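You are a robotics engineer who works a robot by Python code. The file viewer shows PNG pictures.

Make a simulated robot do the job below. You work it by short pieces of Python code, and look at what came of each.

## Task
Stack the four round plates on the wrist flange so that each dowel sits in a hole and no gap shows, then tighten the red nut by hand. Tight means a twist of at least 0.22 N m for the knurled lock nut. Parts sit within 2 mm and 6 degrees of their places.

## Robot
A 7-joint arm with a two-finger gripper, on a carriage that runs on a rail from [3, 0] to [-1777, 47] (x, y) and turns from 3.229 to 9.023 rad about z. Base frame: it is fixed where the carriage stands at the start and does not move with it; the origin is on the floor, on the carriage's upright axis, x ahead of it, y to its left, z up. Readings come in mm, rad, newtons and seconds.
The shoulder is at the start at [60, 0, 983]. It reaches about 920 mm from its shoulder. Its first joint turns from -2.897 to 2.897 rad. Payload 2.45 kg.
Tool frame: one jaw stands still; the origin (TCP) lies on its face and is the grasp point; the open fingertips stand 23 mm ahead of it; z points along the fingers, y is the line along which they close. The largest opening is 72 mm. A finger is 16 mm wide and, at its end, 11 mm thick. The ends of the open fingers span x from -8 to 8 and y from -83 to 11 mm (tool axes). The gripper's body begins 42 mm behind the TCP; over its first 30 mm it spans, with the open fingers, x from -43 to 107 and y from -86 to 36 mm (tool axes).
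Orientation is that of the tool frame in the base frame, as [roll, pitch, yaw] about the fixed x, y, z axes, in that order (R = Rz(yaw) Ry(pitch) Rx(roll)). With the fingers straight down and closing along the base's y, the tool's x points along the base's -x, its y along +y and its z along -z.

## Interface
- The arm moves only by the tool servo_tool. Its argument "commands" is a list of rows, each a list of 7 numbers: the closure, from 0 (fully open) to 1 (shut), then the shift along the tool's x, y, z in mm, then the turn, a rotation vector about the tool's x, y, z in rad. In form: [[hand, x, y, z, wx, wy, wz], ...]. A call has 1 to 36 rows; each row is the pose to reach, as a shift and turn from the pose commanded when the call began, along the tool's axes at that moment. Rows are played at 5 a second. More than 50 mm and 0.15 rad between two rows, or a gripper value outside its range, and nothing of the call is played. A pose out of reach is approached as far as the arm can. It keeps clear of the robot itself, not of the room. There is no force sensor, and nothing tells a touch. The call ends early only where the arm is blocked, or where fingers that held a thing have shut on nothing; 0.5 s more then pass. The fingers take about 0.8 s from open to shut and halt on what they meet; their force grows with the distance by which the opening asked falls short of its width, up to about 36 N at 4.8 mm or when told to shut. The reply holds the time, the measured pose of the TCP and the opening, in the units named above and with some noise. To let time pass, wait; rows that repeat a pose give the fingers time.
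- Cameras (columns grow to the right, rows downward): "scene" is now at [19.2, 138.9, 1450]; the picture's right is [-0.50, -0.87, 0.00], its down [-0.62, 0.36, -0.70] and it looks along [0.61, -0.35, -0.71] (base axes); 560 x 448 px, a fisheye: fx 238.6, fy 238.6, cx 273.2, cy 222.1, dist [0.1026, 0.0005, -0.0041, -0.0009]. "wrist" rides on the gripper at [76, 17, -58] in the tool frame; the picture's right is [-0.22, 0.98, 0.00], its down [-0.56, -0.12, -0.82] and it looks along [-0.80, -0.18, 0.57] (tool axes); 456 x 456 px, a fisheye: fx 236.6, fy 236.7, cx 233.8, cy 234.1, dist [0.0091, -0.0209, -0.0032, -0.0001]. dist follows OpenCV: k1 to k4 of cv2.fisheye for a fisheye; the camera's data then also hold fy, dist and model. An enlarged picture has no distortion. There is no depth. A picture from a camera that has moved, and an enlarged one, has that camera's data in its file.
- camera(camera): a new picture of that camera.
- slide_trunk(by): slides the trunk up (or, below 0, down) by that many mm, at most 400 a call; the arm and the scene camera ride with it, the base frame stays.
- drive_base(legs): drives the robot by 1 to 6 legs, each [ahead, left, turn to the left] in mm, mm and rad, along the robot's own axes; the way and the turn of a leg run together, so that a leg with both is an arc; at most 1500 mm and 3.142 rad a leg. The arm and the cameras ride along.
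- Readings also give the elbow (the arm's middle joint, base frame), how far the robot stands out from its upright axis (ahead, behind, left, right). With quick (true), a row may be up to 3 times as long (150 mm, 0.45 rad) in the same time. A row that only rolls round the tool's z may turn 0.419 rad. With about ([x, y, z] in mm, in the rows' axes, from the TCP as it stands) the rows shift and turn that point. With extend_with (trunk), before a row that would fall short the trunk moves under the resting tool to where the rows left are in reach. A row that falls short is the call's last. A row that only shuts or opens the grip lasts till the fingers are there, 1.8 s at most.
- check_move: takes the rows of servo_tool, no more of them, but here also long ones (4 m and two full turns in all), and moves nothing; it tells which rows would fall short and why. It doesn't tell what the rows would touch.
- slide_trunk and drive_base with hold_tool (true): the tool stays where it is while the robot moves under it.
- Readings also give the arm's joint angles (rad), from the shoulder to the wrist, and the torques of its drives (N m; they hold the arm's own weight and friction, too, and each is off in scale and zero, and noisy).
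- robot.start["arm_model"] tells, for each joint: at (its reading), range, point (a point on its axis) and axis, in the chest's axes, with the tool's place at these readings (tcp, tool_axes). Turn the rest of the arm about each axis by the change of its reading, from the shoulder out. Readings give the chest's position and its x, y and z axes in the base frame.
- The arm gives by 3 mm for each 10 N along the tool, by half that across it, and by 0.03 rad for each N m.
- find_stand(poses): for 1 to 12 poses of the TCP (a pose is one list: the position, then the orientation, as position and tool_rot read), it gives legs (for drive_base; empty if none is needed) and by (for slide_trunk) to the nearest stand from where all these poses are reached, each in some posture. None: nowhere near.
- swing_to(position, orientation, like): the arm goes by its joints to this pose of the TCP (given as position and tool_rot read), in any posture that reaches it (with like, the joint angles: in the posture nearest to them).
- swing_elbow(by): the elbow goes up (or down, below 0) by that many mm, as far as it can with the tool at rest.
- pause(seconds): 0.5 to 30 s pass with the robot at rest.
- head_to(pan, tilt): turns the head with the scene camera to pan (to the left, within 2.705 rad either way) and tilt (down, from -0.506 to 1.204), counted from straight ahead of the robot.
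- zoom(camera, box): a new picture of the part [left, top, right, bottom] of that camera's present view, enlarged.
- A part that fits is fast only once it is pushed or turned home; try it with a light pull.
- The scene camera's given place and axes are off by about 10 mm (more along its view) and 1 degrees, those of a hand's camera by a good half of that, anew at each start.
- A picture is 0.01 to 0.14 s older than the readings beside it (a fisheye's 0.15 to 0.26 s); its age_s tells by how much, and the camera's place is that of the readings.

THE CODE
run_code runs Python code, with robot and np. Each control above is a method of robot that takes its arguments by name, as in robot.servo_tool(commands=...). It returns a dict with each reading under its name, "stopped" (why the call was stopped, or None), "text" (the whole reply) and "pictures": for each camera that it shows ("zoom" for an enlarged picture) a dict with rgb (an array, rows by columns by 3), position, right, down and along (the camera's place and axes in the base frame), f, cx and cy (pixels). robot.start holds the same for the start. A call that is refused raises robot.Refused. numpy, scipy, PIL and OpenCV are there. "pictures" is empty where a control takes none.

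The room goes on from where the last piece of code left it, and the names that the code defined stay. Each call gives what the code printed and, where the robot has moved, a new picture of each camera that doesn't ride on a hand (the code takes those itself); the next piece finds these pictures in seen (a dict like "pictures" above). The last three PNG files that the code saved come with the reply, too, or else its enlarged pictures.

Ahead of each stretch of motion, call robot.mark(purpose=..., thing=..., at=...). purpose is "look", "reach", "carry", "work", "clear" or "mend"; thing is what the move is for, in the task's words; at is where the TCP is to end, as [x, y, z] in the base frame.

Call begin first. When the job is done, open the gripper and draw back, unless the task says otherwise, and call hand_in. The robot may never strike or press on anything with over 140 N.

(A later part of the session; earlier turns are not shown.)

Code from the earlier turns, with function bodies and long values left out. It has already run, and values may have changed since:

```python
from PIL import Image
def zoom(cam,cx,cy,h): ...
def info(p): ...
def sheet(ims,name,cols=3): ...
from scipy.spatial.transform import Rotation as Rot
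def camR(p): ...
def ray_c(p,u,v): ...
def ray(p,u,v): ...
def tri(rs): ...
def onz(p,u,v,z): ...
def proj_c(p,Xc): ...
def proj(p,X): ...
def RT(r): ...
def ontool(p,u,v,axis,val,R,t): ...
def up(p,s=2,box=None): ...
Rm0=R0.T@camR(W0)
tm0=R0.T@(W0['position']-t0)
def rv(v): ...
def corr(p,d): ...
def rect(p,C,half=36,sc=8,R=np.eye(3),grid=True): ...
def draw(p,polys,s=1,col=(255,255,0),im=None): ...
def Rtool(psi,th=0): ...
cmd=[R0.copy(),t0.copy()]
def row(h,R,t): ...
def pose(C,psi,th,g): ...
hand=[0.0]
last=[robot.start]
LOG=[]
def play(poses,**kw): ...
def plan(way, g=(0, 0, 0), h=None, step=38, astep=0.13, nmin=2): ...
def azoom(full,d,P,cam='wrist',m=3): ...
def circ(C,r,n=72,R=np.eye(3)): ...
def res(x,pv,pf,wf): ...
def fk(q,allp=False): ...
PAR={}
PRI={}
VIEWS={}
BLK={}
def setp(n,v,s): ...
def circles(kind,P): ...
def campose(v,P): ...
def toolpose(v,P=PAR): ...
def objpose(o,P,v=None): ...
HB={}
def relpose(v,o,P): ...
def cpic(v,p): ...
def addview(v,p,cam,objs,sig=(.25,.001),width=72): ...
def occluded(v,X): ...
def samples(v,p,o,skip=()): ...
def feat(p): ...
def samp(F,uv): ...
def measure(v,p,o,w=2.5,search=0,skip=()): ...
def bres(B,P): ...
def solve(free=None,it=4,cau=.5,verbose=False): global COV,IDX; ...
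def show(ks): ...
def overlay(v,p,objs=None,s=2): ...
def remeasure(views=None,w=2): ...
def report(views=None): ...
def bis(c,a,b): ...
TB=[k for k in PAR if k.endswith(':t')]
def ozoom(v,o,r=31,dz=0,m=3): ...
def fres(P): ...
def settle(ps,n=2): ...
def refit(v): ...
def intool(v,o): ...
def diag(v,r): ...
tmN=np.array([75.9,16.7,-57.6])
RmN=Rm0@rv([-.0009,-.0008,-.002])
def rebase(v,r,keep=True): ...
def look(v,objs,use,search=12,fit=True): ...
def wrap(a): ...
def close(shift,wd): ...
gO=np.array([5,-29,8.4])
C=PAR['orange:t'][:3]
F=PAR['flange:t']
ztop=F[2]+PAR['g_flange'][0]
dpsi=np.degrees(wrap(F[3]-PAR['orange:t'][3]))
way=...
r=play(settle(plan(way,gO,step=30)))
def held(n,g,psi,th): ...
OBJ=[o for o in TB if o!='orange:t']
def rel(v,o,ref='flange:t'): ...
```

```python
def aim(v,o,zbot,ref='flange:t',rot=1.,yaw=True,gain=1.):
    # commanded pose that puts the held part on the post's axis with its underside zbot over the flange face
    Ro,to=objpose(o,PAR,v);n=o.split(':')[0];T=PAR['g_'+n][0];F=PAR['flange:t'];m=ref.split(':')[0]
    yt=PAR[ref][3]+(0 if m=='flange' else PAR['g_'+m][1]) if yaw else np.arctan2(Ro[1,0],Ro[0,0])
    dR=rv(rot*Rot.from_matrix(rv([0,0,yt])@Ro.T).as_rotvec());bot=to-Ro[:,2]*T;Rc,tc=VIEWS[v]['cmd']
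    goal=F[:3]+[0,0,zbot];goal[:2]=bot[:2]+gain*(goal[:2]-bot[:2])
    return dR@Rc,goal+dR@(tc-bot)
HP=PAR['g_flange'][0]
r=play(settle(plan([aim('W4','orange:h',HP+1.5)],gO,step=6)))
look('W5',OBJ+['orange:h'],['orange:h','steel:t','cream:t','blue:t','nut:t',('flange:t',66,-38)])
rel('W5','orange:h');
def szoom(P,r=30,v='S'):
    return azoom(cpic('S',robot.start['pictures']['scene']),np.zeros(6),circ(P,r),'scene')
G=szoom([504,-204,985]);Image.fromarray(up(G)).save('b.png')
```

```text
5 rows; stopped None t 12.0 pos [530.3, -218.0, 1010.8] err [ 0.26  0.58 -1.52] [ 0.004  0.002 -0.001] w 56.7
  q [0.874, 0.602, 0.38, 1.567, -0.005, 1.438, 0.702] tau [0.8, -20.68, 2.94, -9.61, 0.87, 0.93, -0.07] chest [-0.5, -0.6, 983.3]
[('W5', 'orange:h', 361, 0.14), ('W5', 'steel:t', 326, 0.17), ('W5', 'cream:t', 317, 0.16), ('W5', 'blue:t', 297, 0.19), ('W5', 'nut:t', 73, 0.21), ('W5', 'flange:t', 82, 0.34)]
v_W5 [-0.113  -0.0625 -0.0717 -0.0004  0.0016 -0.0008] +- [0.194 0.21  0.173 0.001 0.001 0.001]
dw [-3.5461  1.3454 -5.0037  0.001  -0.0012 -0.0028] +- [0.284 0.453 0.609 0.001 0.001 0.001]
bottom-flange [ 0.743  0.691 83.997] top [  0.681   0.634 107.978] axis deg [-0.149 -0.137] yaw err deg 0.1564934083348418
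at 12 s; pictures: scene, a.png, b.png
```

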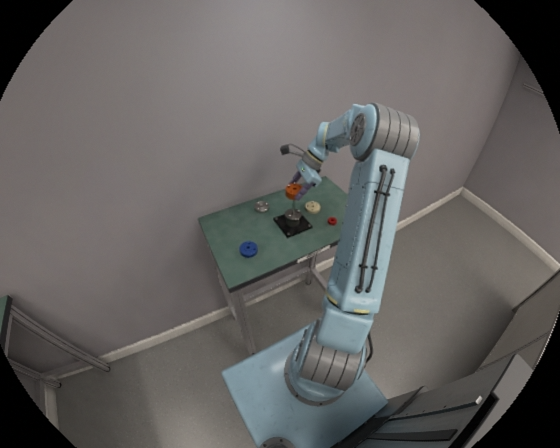

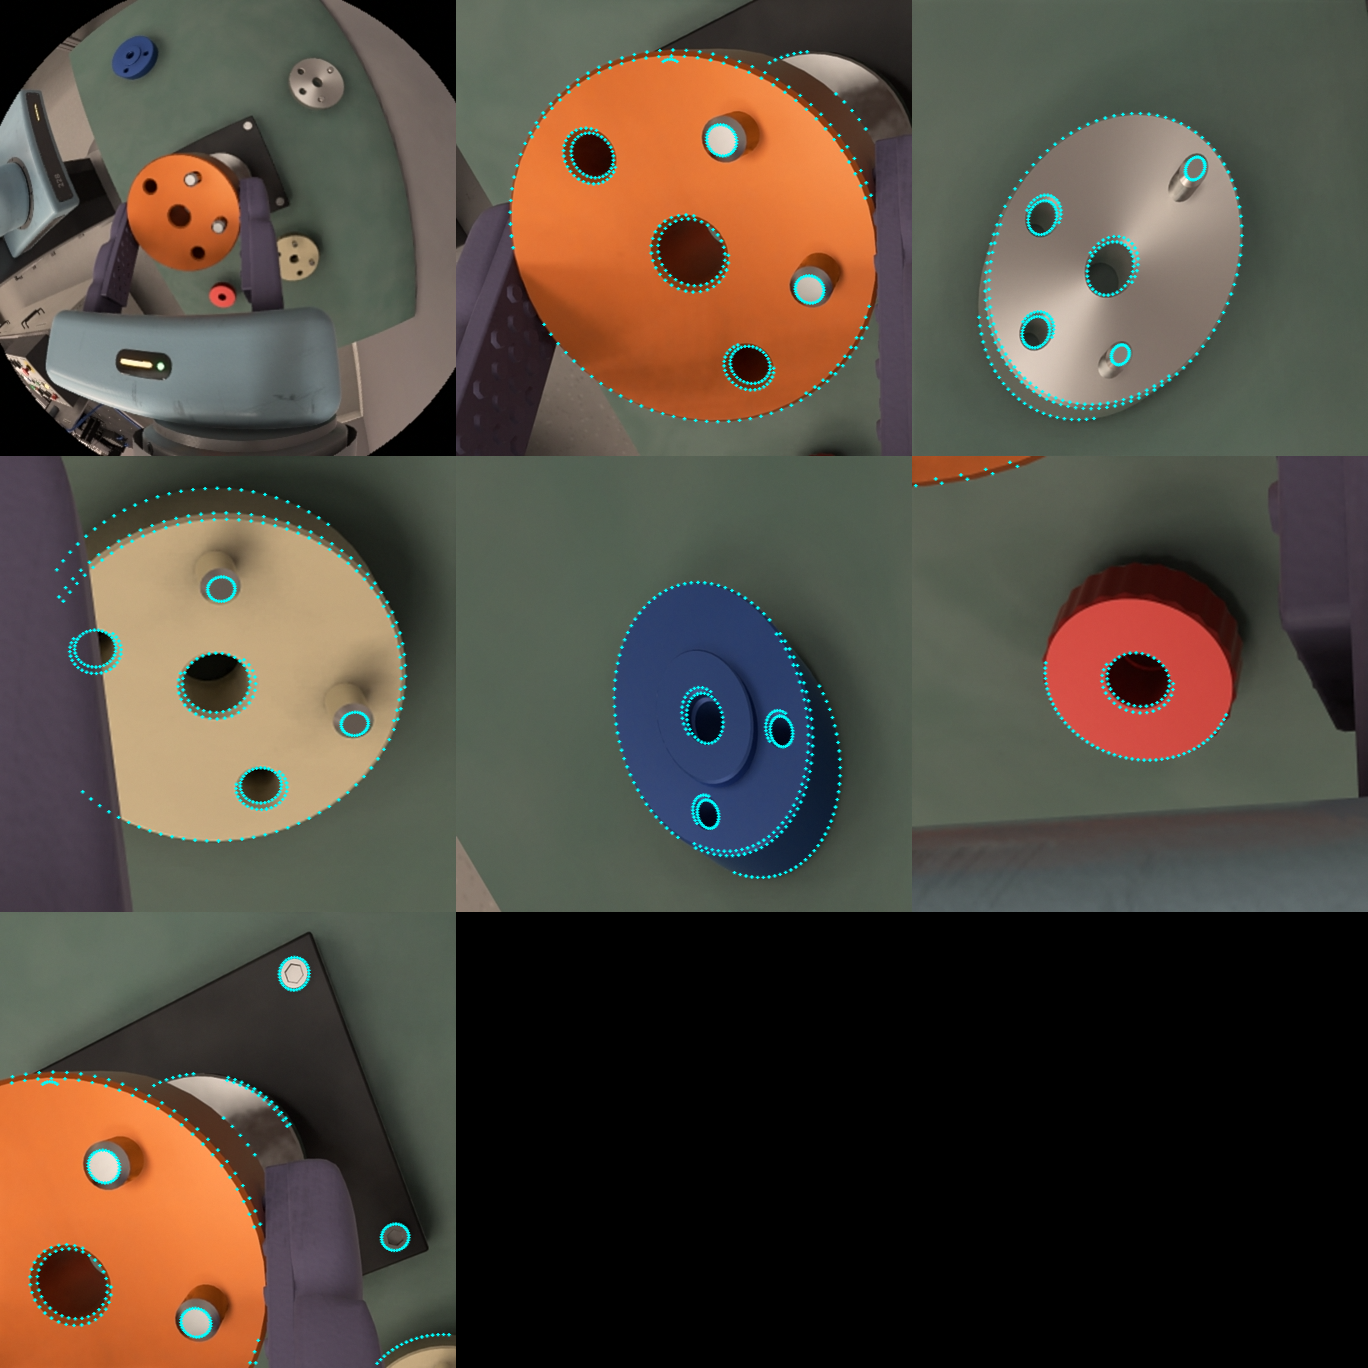

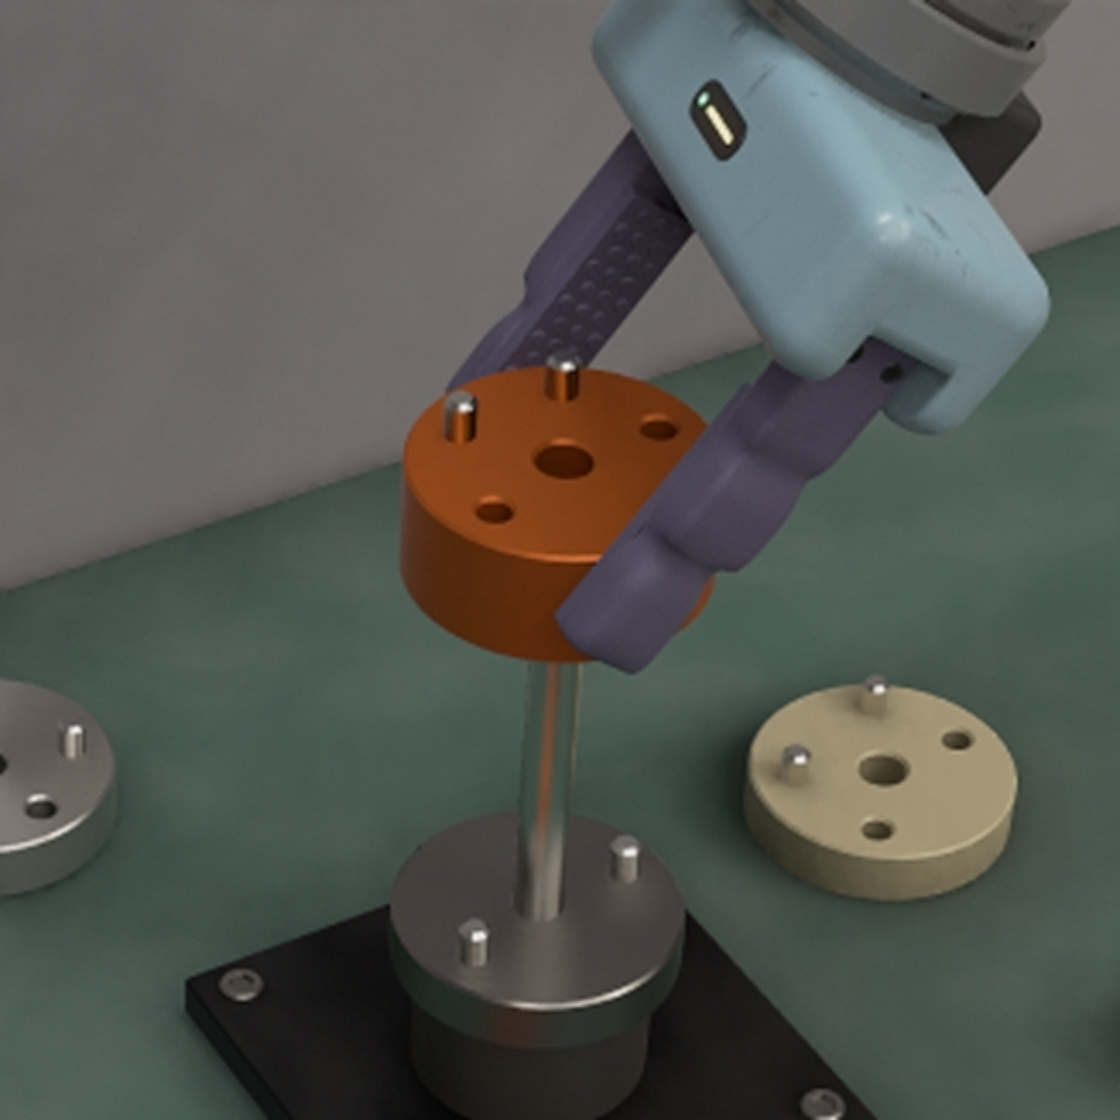

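```python
Rt,tt=toolpose('W5');pp=cpic('W5',VIEWS['W5']['full'])
print([ontool(pp,175,315,2,z,Rt,tt) for z in(-42,-45)])
R1,t1=aim('W5','orange:h',HP+.8,rot=.6,gain=.7)
ps=[(1.,R1,t1-[0,0,d]) for d in (0,1.5,3.5,6,9,12)]
r=play(settle(ps))
look('W6',OBJ+['orange:h'],['orange:h','steel:t','cream:t','blue:t',('flange:t',66,-38)])
rel('W6','orange:h');
```

```text
[array([ 18.767, -17.443, -42.   ]), array([ 28.944, -12.246, -45.   ])]
8 rows; stopped None t 13.7 pos [529.1, -218.8, 998.2] err [-0.44  0.27 -1.32] [0.006 0.    0.001] w 56.7
  q [0.874, 0.616, 0.377, 1.585, 0.009, 1.405, 0.696] tau [0.79, -21.05, 3.08, -9.48, 0.84, 0.83, -0.03] chest [-0.5, -0.5, 983.3]
[('W6', 'orange:h', 361, 0.13), ('W6', 'steel:t', 322, 0.16), ('W6', 'cream:t', 316, 0.15), ('W6', 'blue:t', 288, 0.14), ('W6', 'flange:t', 89, 0.37)]
v_W6 [ 0.0243 -0.1364  0.1786 -0.0001  0.0005  0.    ] +- [0.177 0.189 0.157 0.001 0.001 0.001]
dw [-3.558   1.3512 -5.0034  0.001  -0.001  -0.0028] +- [0.274 0.449 0.596 0.001 0.001 0.001]
bottom-flange [ 0.251  0.354 71.136] top [ 0.179  0.274 95.121] axis deg [-0.171 -0.192] yaw err deg 0.1516975655664203
at 14 s; pictures: scene, a.png
```

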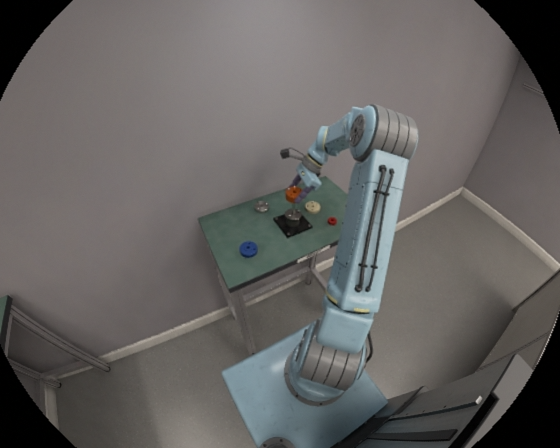

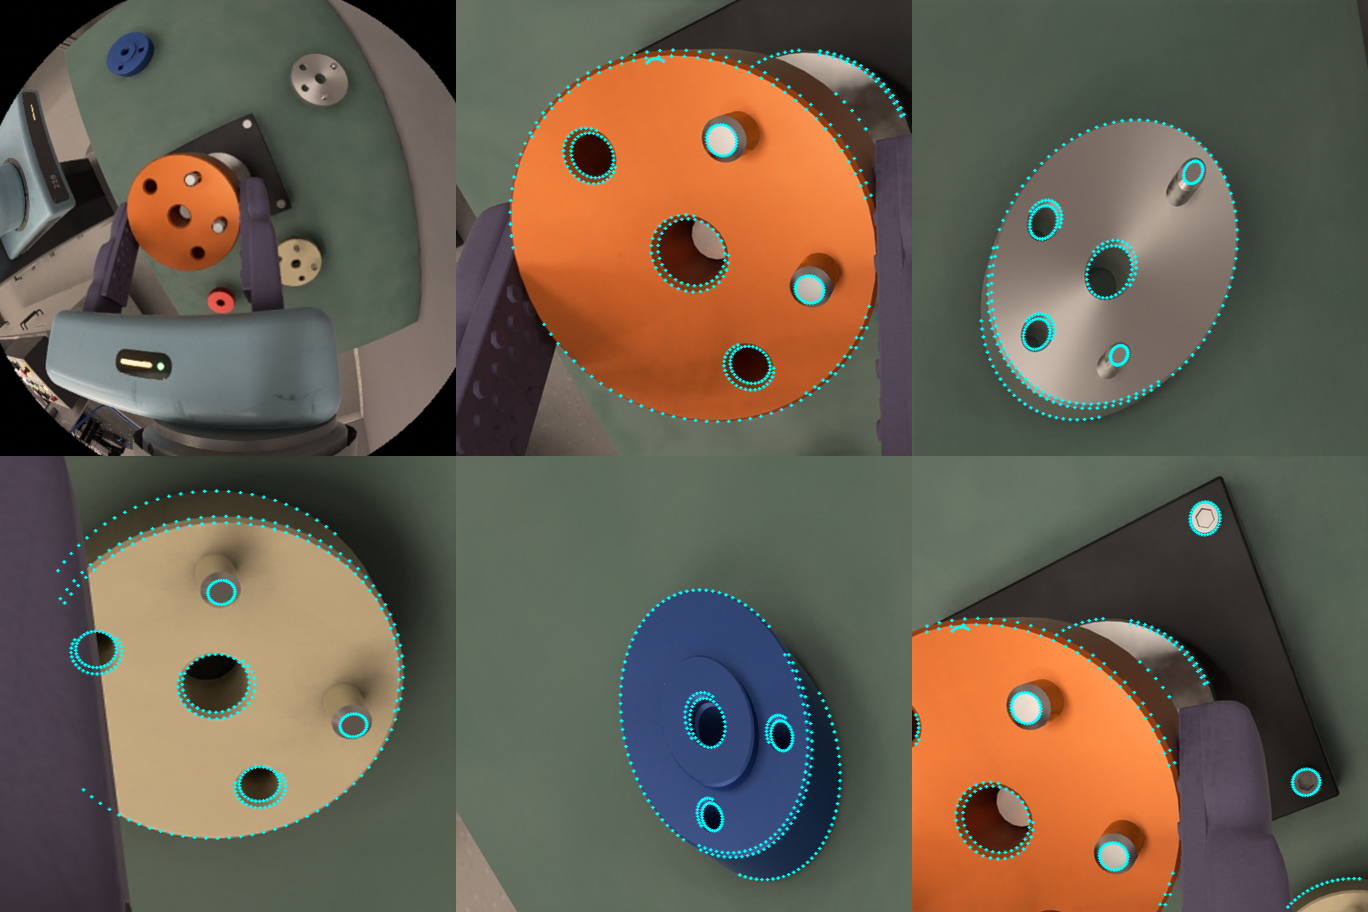

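```python
R1,t1=aim('W6','orange:h',0,rot=.8,gain=.8)
ps=[(1.,R1,t1+[0,0,d]) for d in (67,59,48,36,25,17,12,9,7,5,3,1.5)]
r=play(settle(ps))
def reheld(o,k):
    n=o.split(':')[0]+':h%s'%k;HB[n]=HB[o];setp(n,PAR[o],PRI[o][1]);return n
o=reheld('orange:h',2)
look('W7',OBJ+[o],[o,'steel:t','cream:t',('flange:t',66,-38),('flange:t',8,HP)])
rel('W7',o);show(['orange:h',o])
G=szoom([504,-204,925]);Image.fromarray(up(G)).save('b.png')
```

```text
14 rows; stopped None t 16.6 pos [530.1, -219.1, 929.3] err [ 0.73  0.23 -0.56] [0.    0.001 0.004] w 56.7
  q [0.873, 0.714, 0.377, 1.653, 0.058, 1.218, 0.7] tau [0.87, -21.71, 3.53, -8.57, 0.75, 0.81, -0.05] chest [0.8, -0.7, 985.3]
[('W7', 'orange:h2', 322, 0.18), ('W7', 'steel:t', 249, 0.33), ('W7', 'cream:t', 182, 0.14), ('W7', 'flange:t', 126, 0.72), ('W7', 'flange:t', 32, 0.56)]
v_W7 [-0.6977 -0.2541  0.5166 -0.0004  0.0001  0.0001] +- [0.168 0.165 0.152 0.001 0.001 0.001]
dw [-3.6176  1.226  -4.8131  0.0009 -0.0008 -0.0028] +- [0.266 0.435 0.571 0.001 0.001 0.001]
bottom-flange [ 0.38  -0.141  1.552] top [ 0.375 -0.014 25.522] axis deg [-0.012  0.303] yaw err deg 0.13402611130570727
orange:h [  4.699 -28.88    8.618   3.034  -0.003   0.002] +- [0.31  0.251 0.635 0.002 0.001 0.001]
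orange:h2 [  4.768 -28.807   8.518   3.034  -0.003   0.   ] +- [0.313 0.252 0.637 0.002 0.002 0.002]
at 17 s; pictures: scene, a.png, b.png
```

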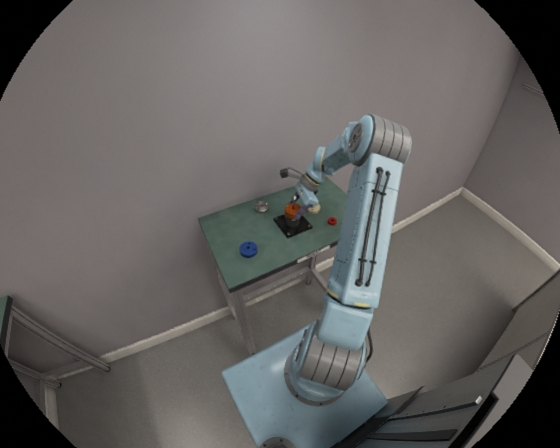

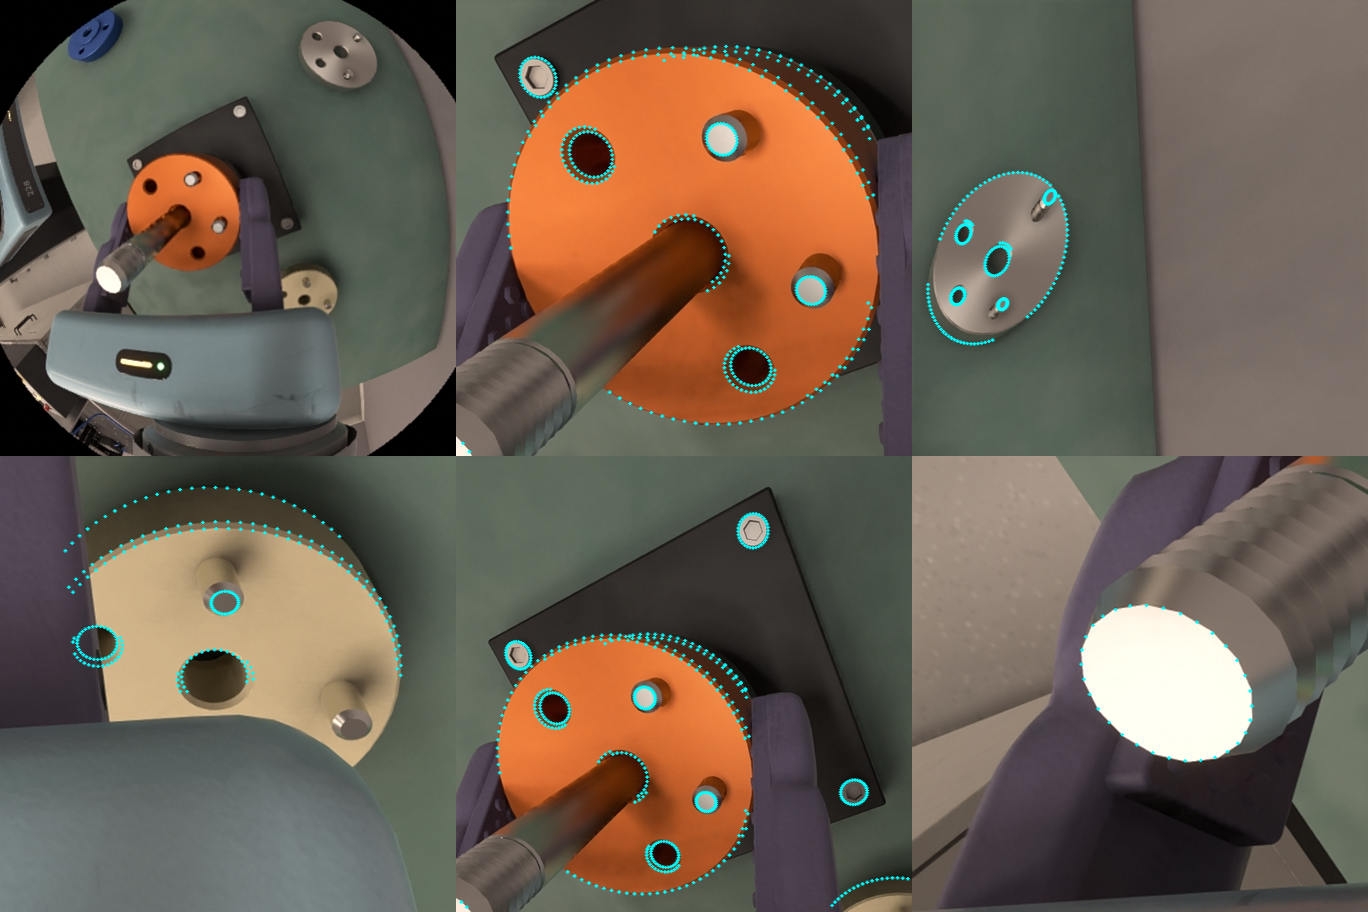

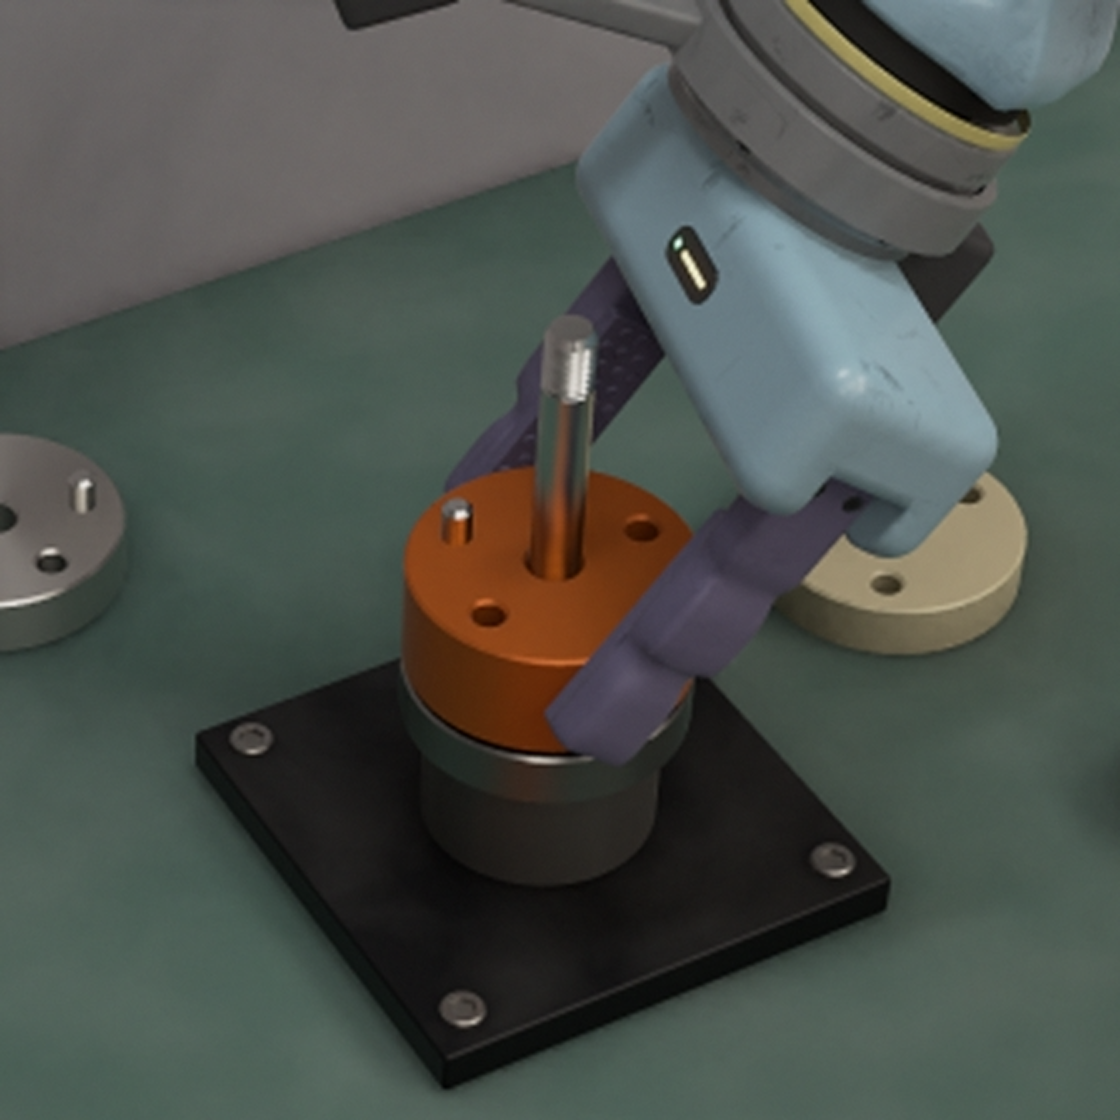

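```python
R1,t1=aim('W7',o,0,rot=.5,gain=.5)
robot.mark(purpose='work',thing='orange plate',at=t1.round(0).tolist())
r=play(settle([(1.,R1,t1+[0,0,d]) for d in (0,-2)]))
o=reheld(o,3)
look('W8',OBJ+[o],[o,'steel:t','cream:t',('flange:t',66,-38),('flange:t',8,HP)],search=25)
rel('W8',o);show([o]);print(r['text'])
```

```text
4 rows; stopped None t 17.5 pos [530.3, -218.3, 928.9] err [1.13 1.06 2.63] [ 0.002 -0.    -0.003] w 56.7
  q [0.876, 0.716, 0.377, 1.658, 0.068, 1.211, 0.7] tau [0.89, -18.47, 3.19, -7.14, 0.36, 0.35, -0.06] chest [0.6, -0.6, 985.4]
[('W8', 'orange:h3', 319, 0.18), ('W8', 'steel:t', 246, 0.37), ('W8', 'cream:t', 179, 0.25), ('W8', 'flange:t', 125, 0.65), ('W8', 'flange:t', 32, 0.47)]
v_W8 [-0.6484 -0.3534  0.5202 -0.0023  0.0022 -0.0059] +- [0.156 0.149 0.142 0.001 0.001 0.   ]
dw [-3.638   1.1718 -4.7515  0.0005 -0.0006 -0.0034] +- [0.261 0.425 0.553 0.    0.001 0.001]
bottom-flange [-0.19   0.18   0.061] top [-0.176  0.187 24.016] axis deg [0.033 0.015] yaw err deg 0.06981524583858437
orange:h3 [  4.638 -28.889   8.657   3.034  -0.003   0.001] +- [0.304 0.247 0.618 0.002 0.002 0.002]
clock: 17.5
position: [530.3, -218.3, 928.9]
tool_rot: [-3.141, -0.615, 1.299]
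width: 56.7
joint angles: [0.876, 0.716, 0.377, 1.658, 0.068, 1.211, 0.7]
joint torques: [0.89, -18.47, 3.19, -7.14, 0.36, 0.35, -0.06]
elbow: [260.8, -217.9, 1269.6]
joints allow a turn about the tool's z of: [3.84, -4.538]
trunk travel left (down, up): [-466.0, 124.0]
robot x, y, heading: [-0.7, 4.8, -0.001]
stands out: [576.0, 1990.0, 218.0, 384.0]
chest position: [0.6, -0.6, 985.4]
chest axes: [[1.0, 0.0, 0.0002], [0.0, 1.0, -0.0001], [-0.0002, 0.0001, 1.0]]
head pan, tilt: [-0.524, 0.794]
at 18 s; pictures: scene, a.png
```

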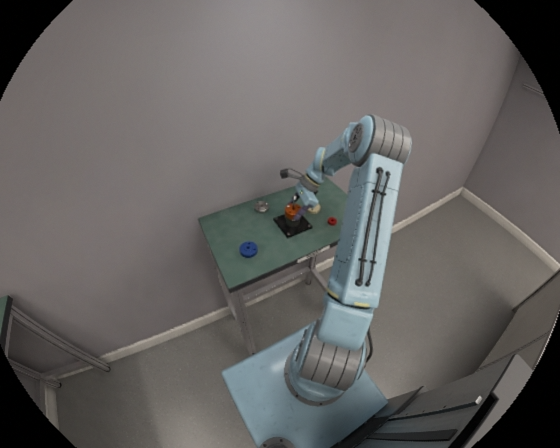

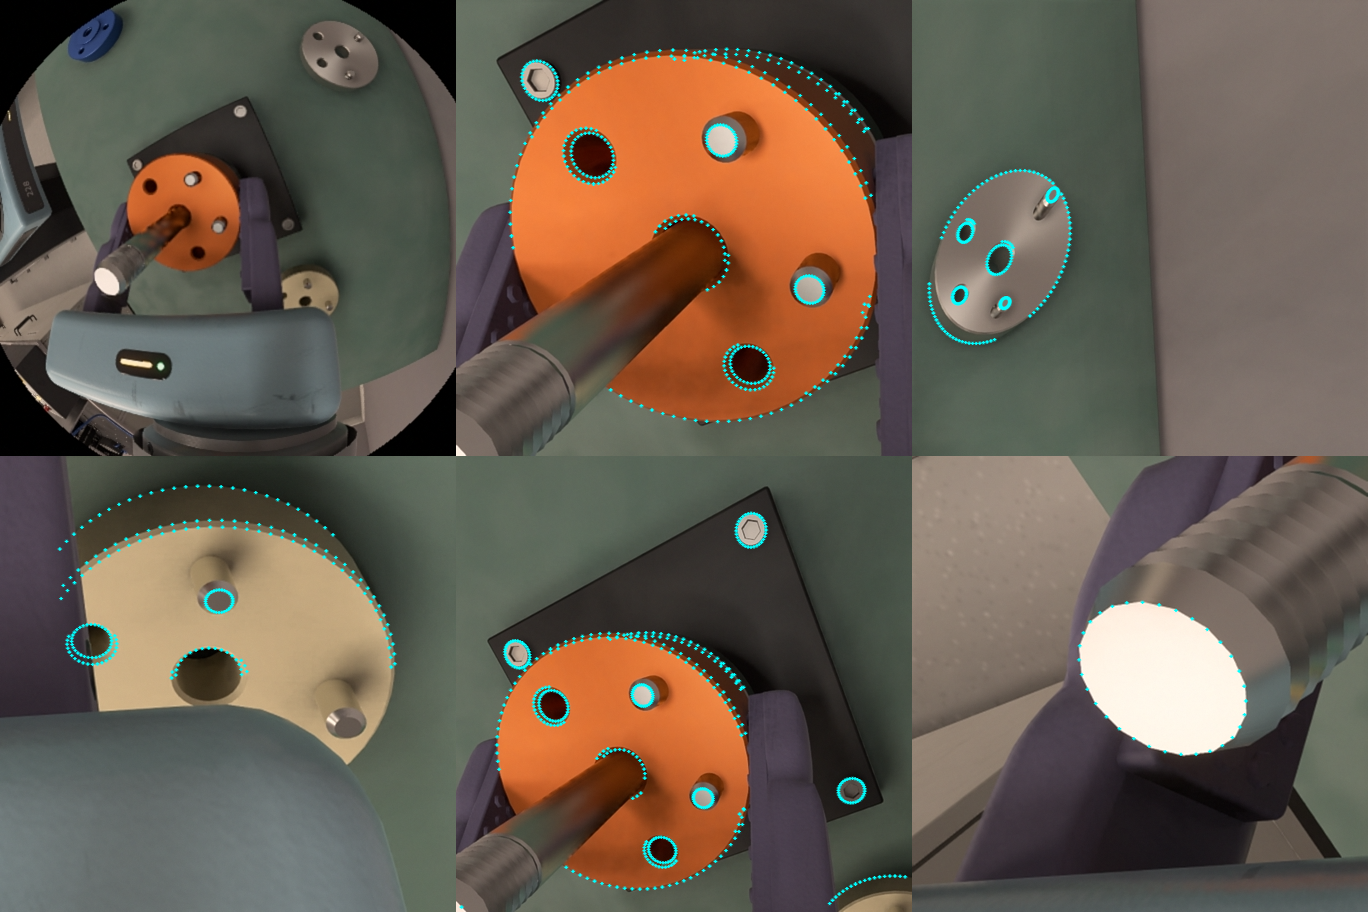

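```python
def loosen(v): PRI['v_'+v]=(np.zeros(6),np.repeat([3,.02],3))
loosen('W8');PRI['v_W7']=(np.zeros(6),np.repeat([.7,.003],3));solve();show(['dw','flange:t','steel:t','cream:t','blue:t','nut:t','ztab','g_flange'])
z=VIEWS['W8']['Z'][1];pp=cpic('W8',z)
print(onz(pp,1138-912,0,PAR['ztab'][0]),onz(pp,1162-912,455,PAR['ztab'][0]))
Rf,tf,ax,pj=fk(r['joint angles'],True);pj=pj+r['chest position'];wc=pj[5]
G=szoom(wc,130);Gc=corr(G,PAR['ds']);Rv=camR(Gc)
im=draw(Gc,[np.array([wc+ax[i]*k for k in (0,100)]) for i in(4,5,6)]+[circ(wc,k,R=Rv) for k in(50,70,90)],2)
Image.fromarray(im).save('b.png');print(ax[4:],wc)
```

```text
dw [-3.5775  1.29   -4.9301  0.001  -0.001  -0.0027] +- [0.269 0.428 0.563 0.001 0.001 0.001]
flange:t [ 504.018 -203.568  899.378   -2.993] +- [0.259 0.298 0.655 0.002]
steel:t [ 634.587 -146.163  863.307    2.747] +- [0.305 0.419 0.658 0.002]
cream:t [ 536.722 -316.03   862.359   -2.698] +- [0.244 0.325 0.655 0.002]
blue:t [469.858 -13.234 865.417  -1.435] +- [0.429 0.289 0.657 0.002]
nut:t [ 435.999 -331.154  865.833    0.   ] +- [0.248 0.264 0.656 0.001]
ztab [849.365] +- [0.657]
g_flange [ 82.43    3.974   5.323  60.793 -38.671   4.373] +- [0.045 0.009 0.001 0.031 0.049 0.015]
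[704.621 -90.54  849.365] [ 699.914 -274.908  849.365]
[[ 0.692 -0.258 -0.674]
 [ 0.838  0.538 -0.087]
 [ 0.155  0.556 -0.817]] [ 502.136 -320.777 1076.672]
at 18 s; pictures: b.png
```

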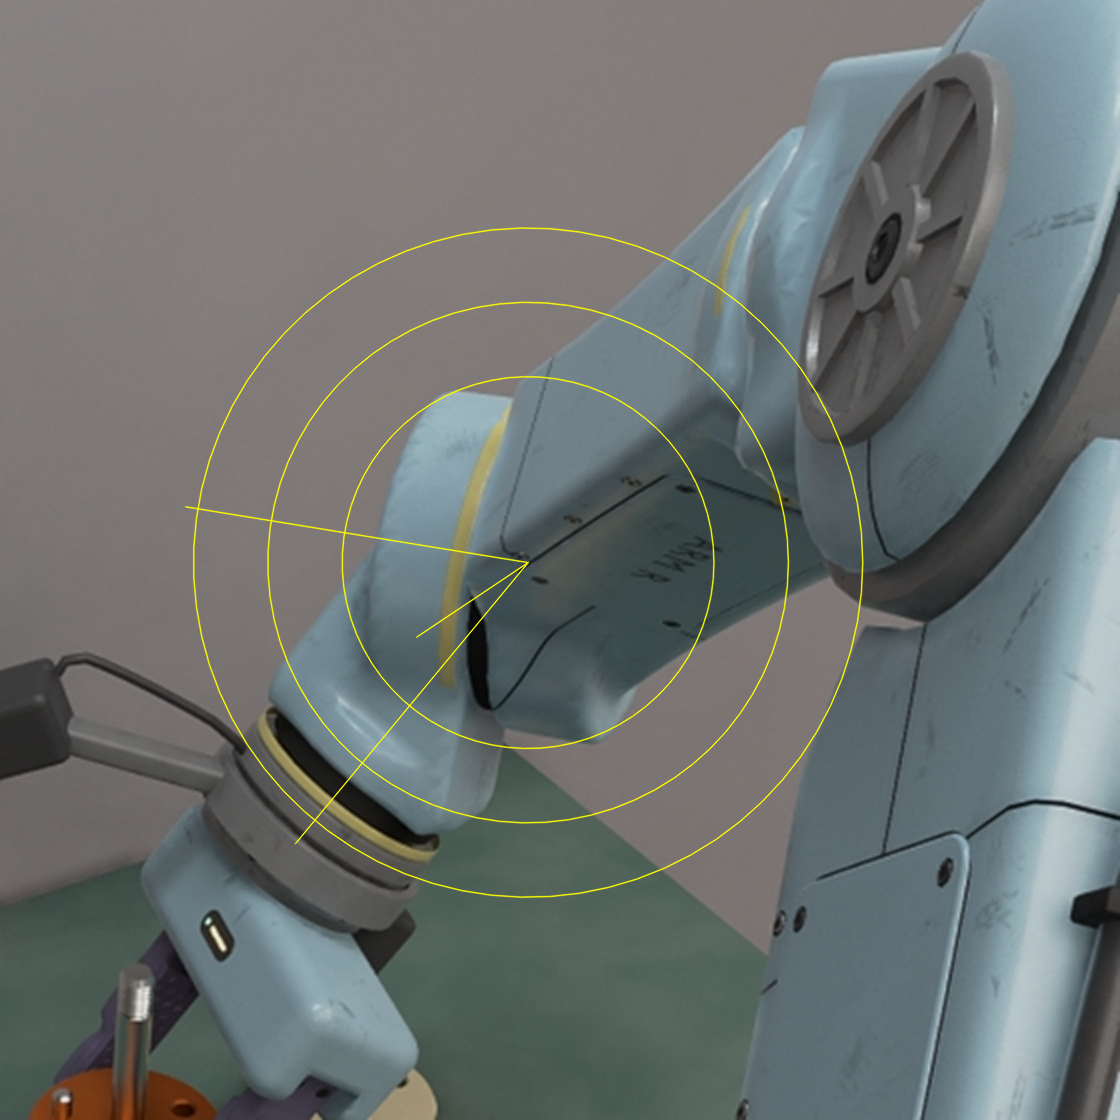

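```python
def release(up_=1.5,side=4,h=0.):
    R,t=cmd;return [(h,R,t+[0,0,up_*.7]),(h,R,t+[0,0,up_]+R@[0,side*.15,0]),(h,R,t+[0,0,up_+1]+R@[0,side,0])]
def chain(ps,way,g,**kw):
    sv=[cmd[0],cmd[1],hand[0]];hand[0],cmd[0],cmd[1]=ps[-1]
    out=ps+plan(way,g,**kw);cmd[0],cmd[1],hand[0]=sv;return out
F=PAR['flange:t'];setp('orange:p',F+[0,0,24,0],[.5,.5,3,.05])
C=PAR['steel:t'][:3];gS=np.array([0,-33,11.8])
ps=release();R,t=ps[-1][1:]
robot.mark(purpose='clear',thing='orange plate',at=(t+[0,0,75]).round(0).tolist())
r=play(chain(ps,[(R,t+[0,0,75])],gS,step=35))
robot.mark(purpose='reach',thing='steel plate',at=pose(C,185,-6,gS)[1].round(0).tolist())
way=[pose([520,-195,1020],88,29,gS),pose([600,-158,1010],155,4,gS),pose(C+[-3,0,80],181,-5,gS),pose(C+[0,0,30],185,-6,gS)]
ps=plan(way,gS)
def clearance(ps,extra=None):
    # least distance of the hand's boxes to the post and to the wall
    F=PAR['flange:t'];P=np.array([[F[0],F[1],z] for z in np.arange(900,F[2]+82.5,2.)]+[[F[0],F[1],F[2]+82.4]]);best=[]
    for h,R,t in ps:
        q=(P-t)@R;w=72*(1-h) if h<1 else 57
        bx=[((-9,0,-42),(9,14,23)),((-9,-w-14,-42),(9,-w,23)),((-25,-86,-90),(25,36,-42)),((70,-5,-90),(107,36,-42))]
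        best.append(min(np.linalg.norm(np.maximum(0,np.maximum(lo-q,q-hi)),axis=1).min() for lo,hi in bx)-5)
    return np.round(best)
print(clearance(ps))
assert clearance(ps).min()>12
r=play(settle(ps))
OBJ=['flange:t','orange:p','steel:t','cream:t','blue:t','nut:t']
look('W9',OBJ,['steel:t'],search=20)
print(intool('W9','steel:t')[1],toolpose('W9')[1]-cmd[1])
G=szoom([580,-170,950],130);Image.fromarray(up(G)).save('b.png')
```

```text
6 rows; stopped None t 19.1 pos [533.1, -220.5, 1002.7] err [ 0.08 -0.08 -1.07] [-0.002  0.002 -0.003] w 71.8
  q [0.867, 0.618, 0.375, 1.566, 0.0, 1.415, 0.71] tau [0.63, -19.67, 2.8, -9.18, 0.76, 0.61, -0.09] chest [0.8, -0.7, 985.3]
[30. 30. 29. 22. 18. 16. 16. 21. 27. 36. 47. 60. 74. 91. 93. 78. 74. 71.]
20 rows; stopped None t 23.2 pos [631.3, -114.3, 904.6] err [ 0.82 -0.9  -0.44] [0.003 0.001 0.001] w 71.8
  q [0.586, 0.791, 0.614, 1.571, -0.805, 0.988, -0.141] tau [0.67, -22.42, 4.47, -8.34, -0.11, -0.12, -0.13] chest [0.2, 0.4, 982.4]
[('W9', 'steel:t', 369, 0.25)]
v_W9 [-0.2858  0.047  -0.4284  0.0001 -0.0004  0.0001] +- [0.28  0.242 0.242 0.001 0.001 0.001]
dw [-3.5484  1.2569 -5.2296  0.001  -0.0011 -0.0025] +- [0.188 0.384 0.441 0.001 0.001 0.001]
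[  2.96  -32.126  40.317] [ 0.25  -0.837 -1.09 ]
at 23 s; pictures: scene, a.png, b.png
```

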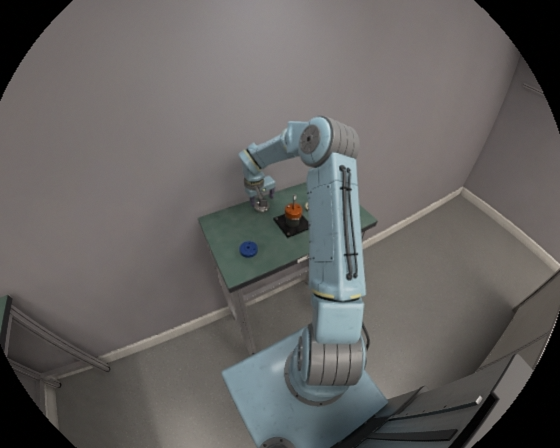

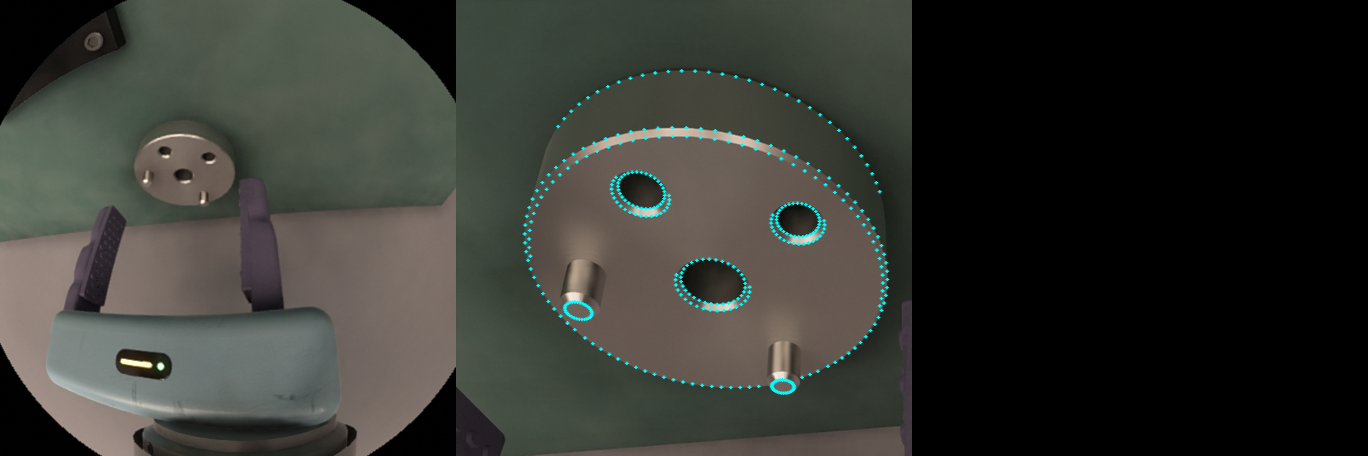

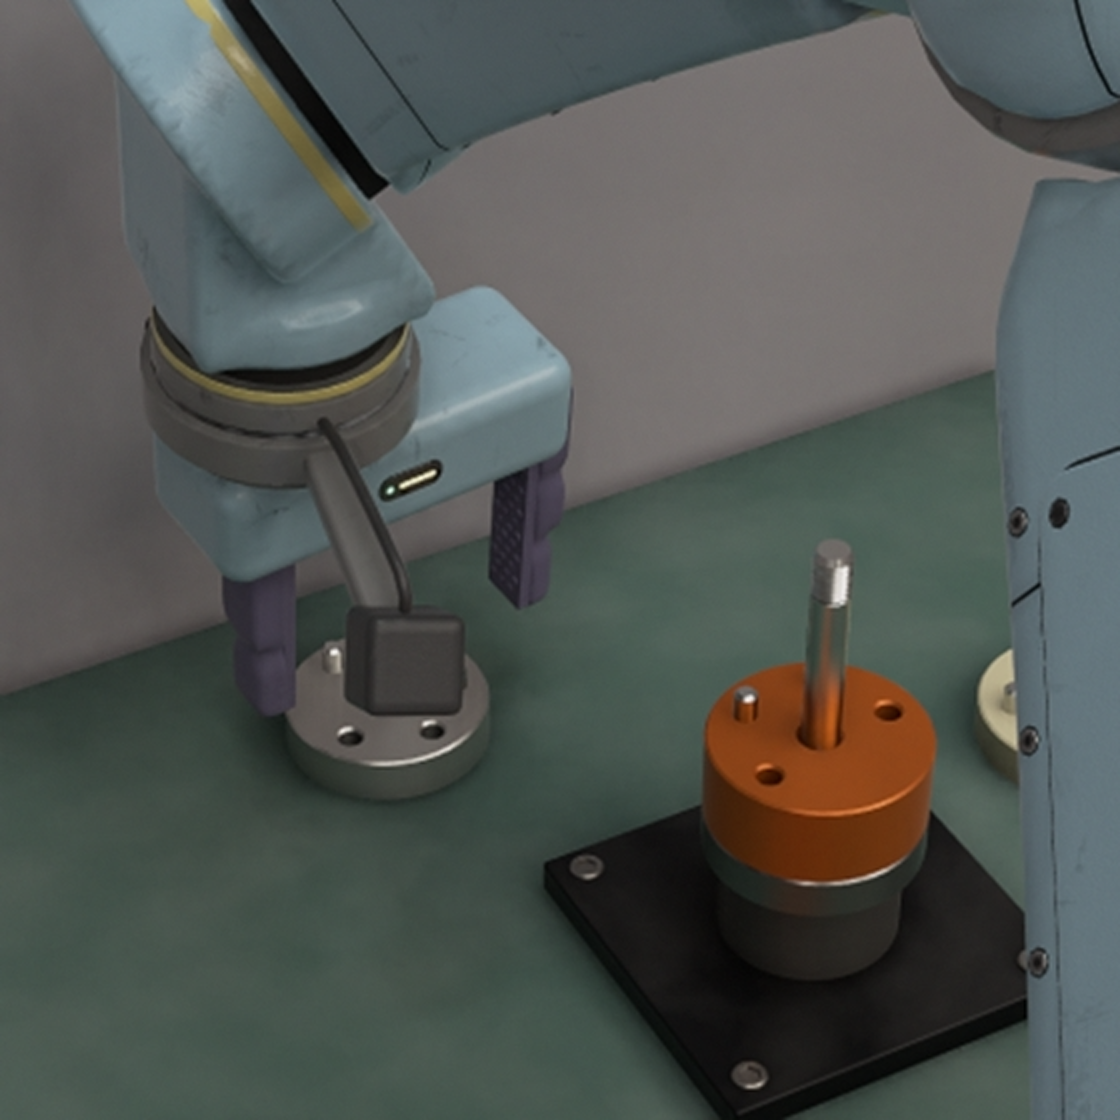

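```python
def grasp(v,n,psi,th,g,wd,h=None):
    C=PAR[n+':t'][:3];Rt,tt=toolpose(v);Rc,tc=VIEWS[v]['cmd'];g=np.array(g,float)
    e=(tt+Rt@g)-(tc+Rc@g);R,t=pose(C-e,psi,th,g)
    ps=plan([(R,t+R@[0,1.8,0])],g,step=14,h=h)
    ps+=[(1-(wd+4)/72,R,t+R@[0,.8,0]),(1-(wd-2)/72,R,t+R@[0,.2,0]),(1.,R,t+R@[0,.2,0])]
    return play(ps)
def wallgap(ps):
    B=np.array([[x,y,z] for lo,hi in [((-25,-86,-90),(25,36,-42)),((70,-5,-90),(107,36,-42)),((-43,-36,-120),(36,36,-60)),((-9,-86,-42),(9,14,23))] for x in(lo[0],hi[0]) for y in(lo[1],hi[1]) for z in(lo[2],hi[2])])
    return np.round([703-max((B@R.T+t)[:,0].max(),(t+R@[0,0,-182])[0]+62) for h,R,t in ps])
gS=np.array([0,-29,11.8])
r=grasp('W9','steel',185,-6,gS,58)
assert 53<r['width']<60
C=PAR['steel:t'][:3];F=PAR['flange:t'];HP=PAR['g_flange'][0];ztop=F[2]+HP
dpsi=np.degrees(wrap(F[3]+PAR['g_orange'][1]-PAR['steel:t'][3]));print(dpsi)
robot.mark(purpose='carry',thing='steel plate',at=pose([F[0],F[1],F[2]+38],185+dpsi,-6,gS)[1].round(0).tolist())
way=[pose(C+[-2,0,25],185+dpsi*.03,-6,gS),pose([585,-165,ztop+20],185+dpsi*.5,-6,gS),pose([530,-193,ztop+14+16],185+dpsi*.85,-6,gS),pose([F[0],F[1],ztop+14+9],185+dpsi,-6,gS)]
ps=plan(way,gS);print(clearance(ps),wallgap(ps))
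assert clearance(ps).min()>8 and wallgap(ps).min()>12
r=play(settle(ps))
held('steel',gS,185,-6);OBJ.remove('steel:t')
look('W10',OBJ+['steel:h'],['steel:h','orange:p','cream:t','nut:t','blue:t',('flange:t',66,-38)])
rel('W10','steel:h','orange:p');show(['steel:h','orange:p','flange:t'])
```

```text
6 rows; stopped None t 25.0 pos [632.6, -116.6, 875.1] err [ 1.84 -0.34 -1.27] [ 0.002  0.003 -0.001] w 56.8
  q [0.574, 0.833, 0.588, 1.585, -0.813, 0.927, -0.106] tau [0.34, -23.34, 4.86, -8.44, -0.04, -0.18, -0.19] chest [0.4, 0.3, 982.4]
-153.89095711309182
[73. 83. 76. 67. 61. 60. 64. 59. 53. 47. 39. 32. 27. 25. 24. 23. 22. 23. 25. 25. 25.] [29. 28. 28. 26. 24. 24. 26. 29. 31. 33. 36. 40. 45. 51. 55. 52. 52. 53. 58. 62. 65.]
23 rows; stopped None t 29.7 pos [519.2, -227.1, 1016.3] err [-1.    0.54 -0.44] [ 0.004 -0.001 -0.003] w 56.8
  q [0.435, 0.487, 0.009, 1.604, -0.464, 1.312, 1.852] tau [0.46, -19.44, 0.24, -9.54, 0.09, 0.13, -0.16] chest [0.1, 0.4, 982.9]
[('W10', 'steel:h', 347, 0.24), ('W10', 'orange:p', 350, 0.23), ('W10', 'cream:t', 394, 0.13), ('W10', 'nut:t', 67, 0.19), ('W10', 'blue:t', 194, 0.21), ('W10', 'flange:t', 119, 0.58)]
v_W10 [ 0.9263  0.5873 -0.5563 -0.0004  0.0024 -0.0032] +- [0.207 0.203 0.218 0.001 0.001 0.001]
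dw [-3.4157  1.0486 -5.0407  0.0009 -0.0007 -0.0033] +- [0.162 0.281 0.308 0.    0.001 0.001]
bottom-flange [-0.029 -1.048 91.404] top [ -0.006  -1.142 105.391] axis deg [ 0.093 -0.385] yaw err deg 0.3257852560674546
steel:h [ -0.857 -28.482  12.068   2.747  -0.002  -0.001] +- [0.188 0.157 0.383 0.002 0.002 0.001]
orange:p [ 503.834 -203.067  922.871   -2.998] +- [0.171 0.169 0.4   0.002]
flange:t [ 504.245 -203.29   899.18    -2.992] +- [0.162 0.171 0.387 0.001]
at 30 s; pictures: scene, a.png
```

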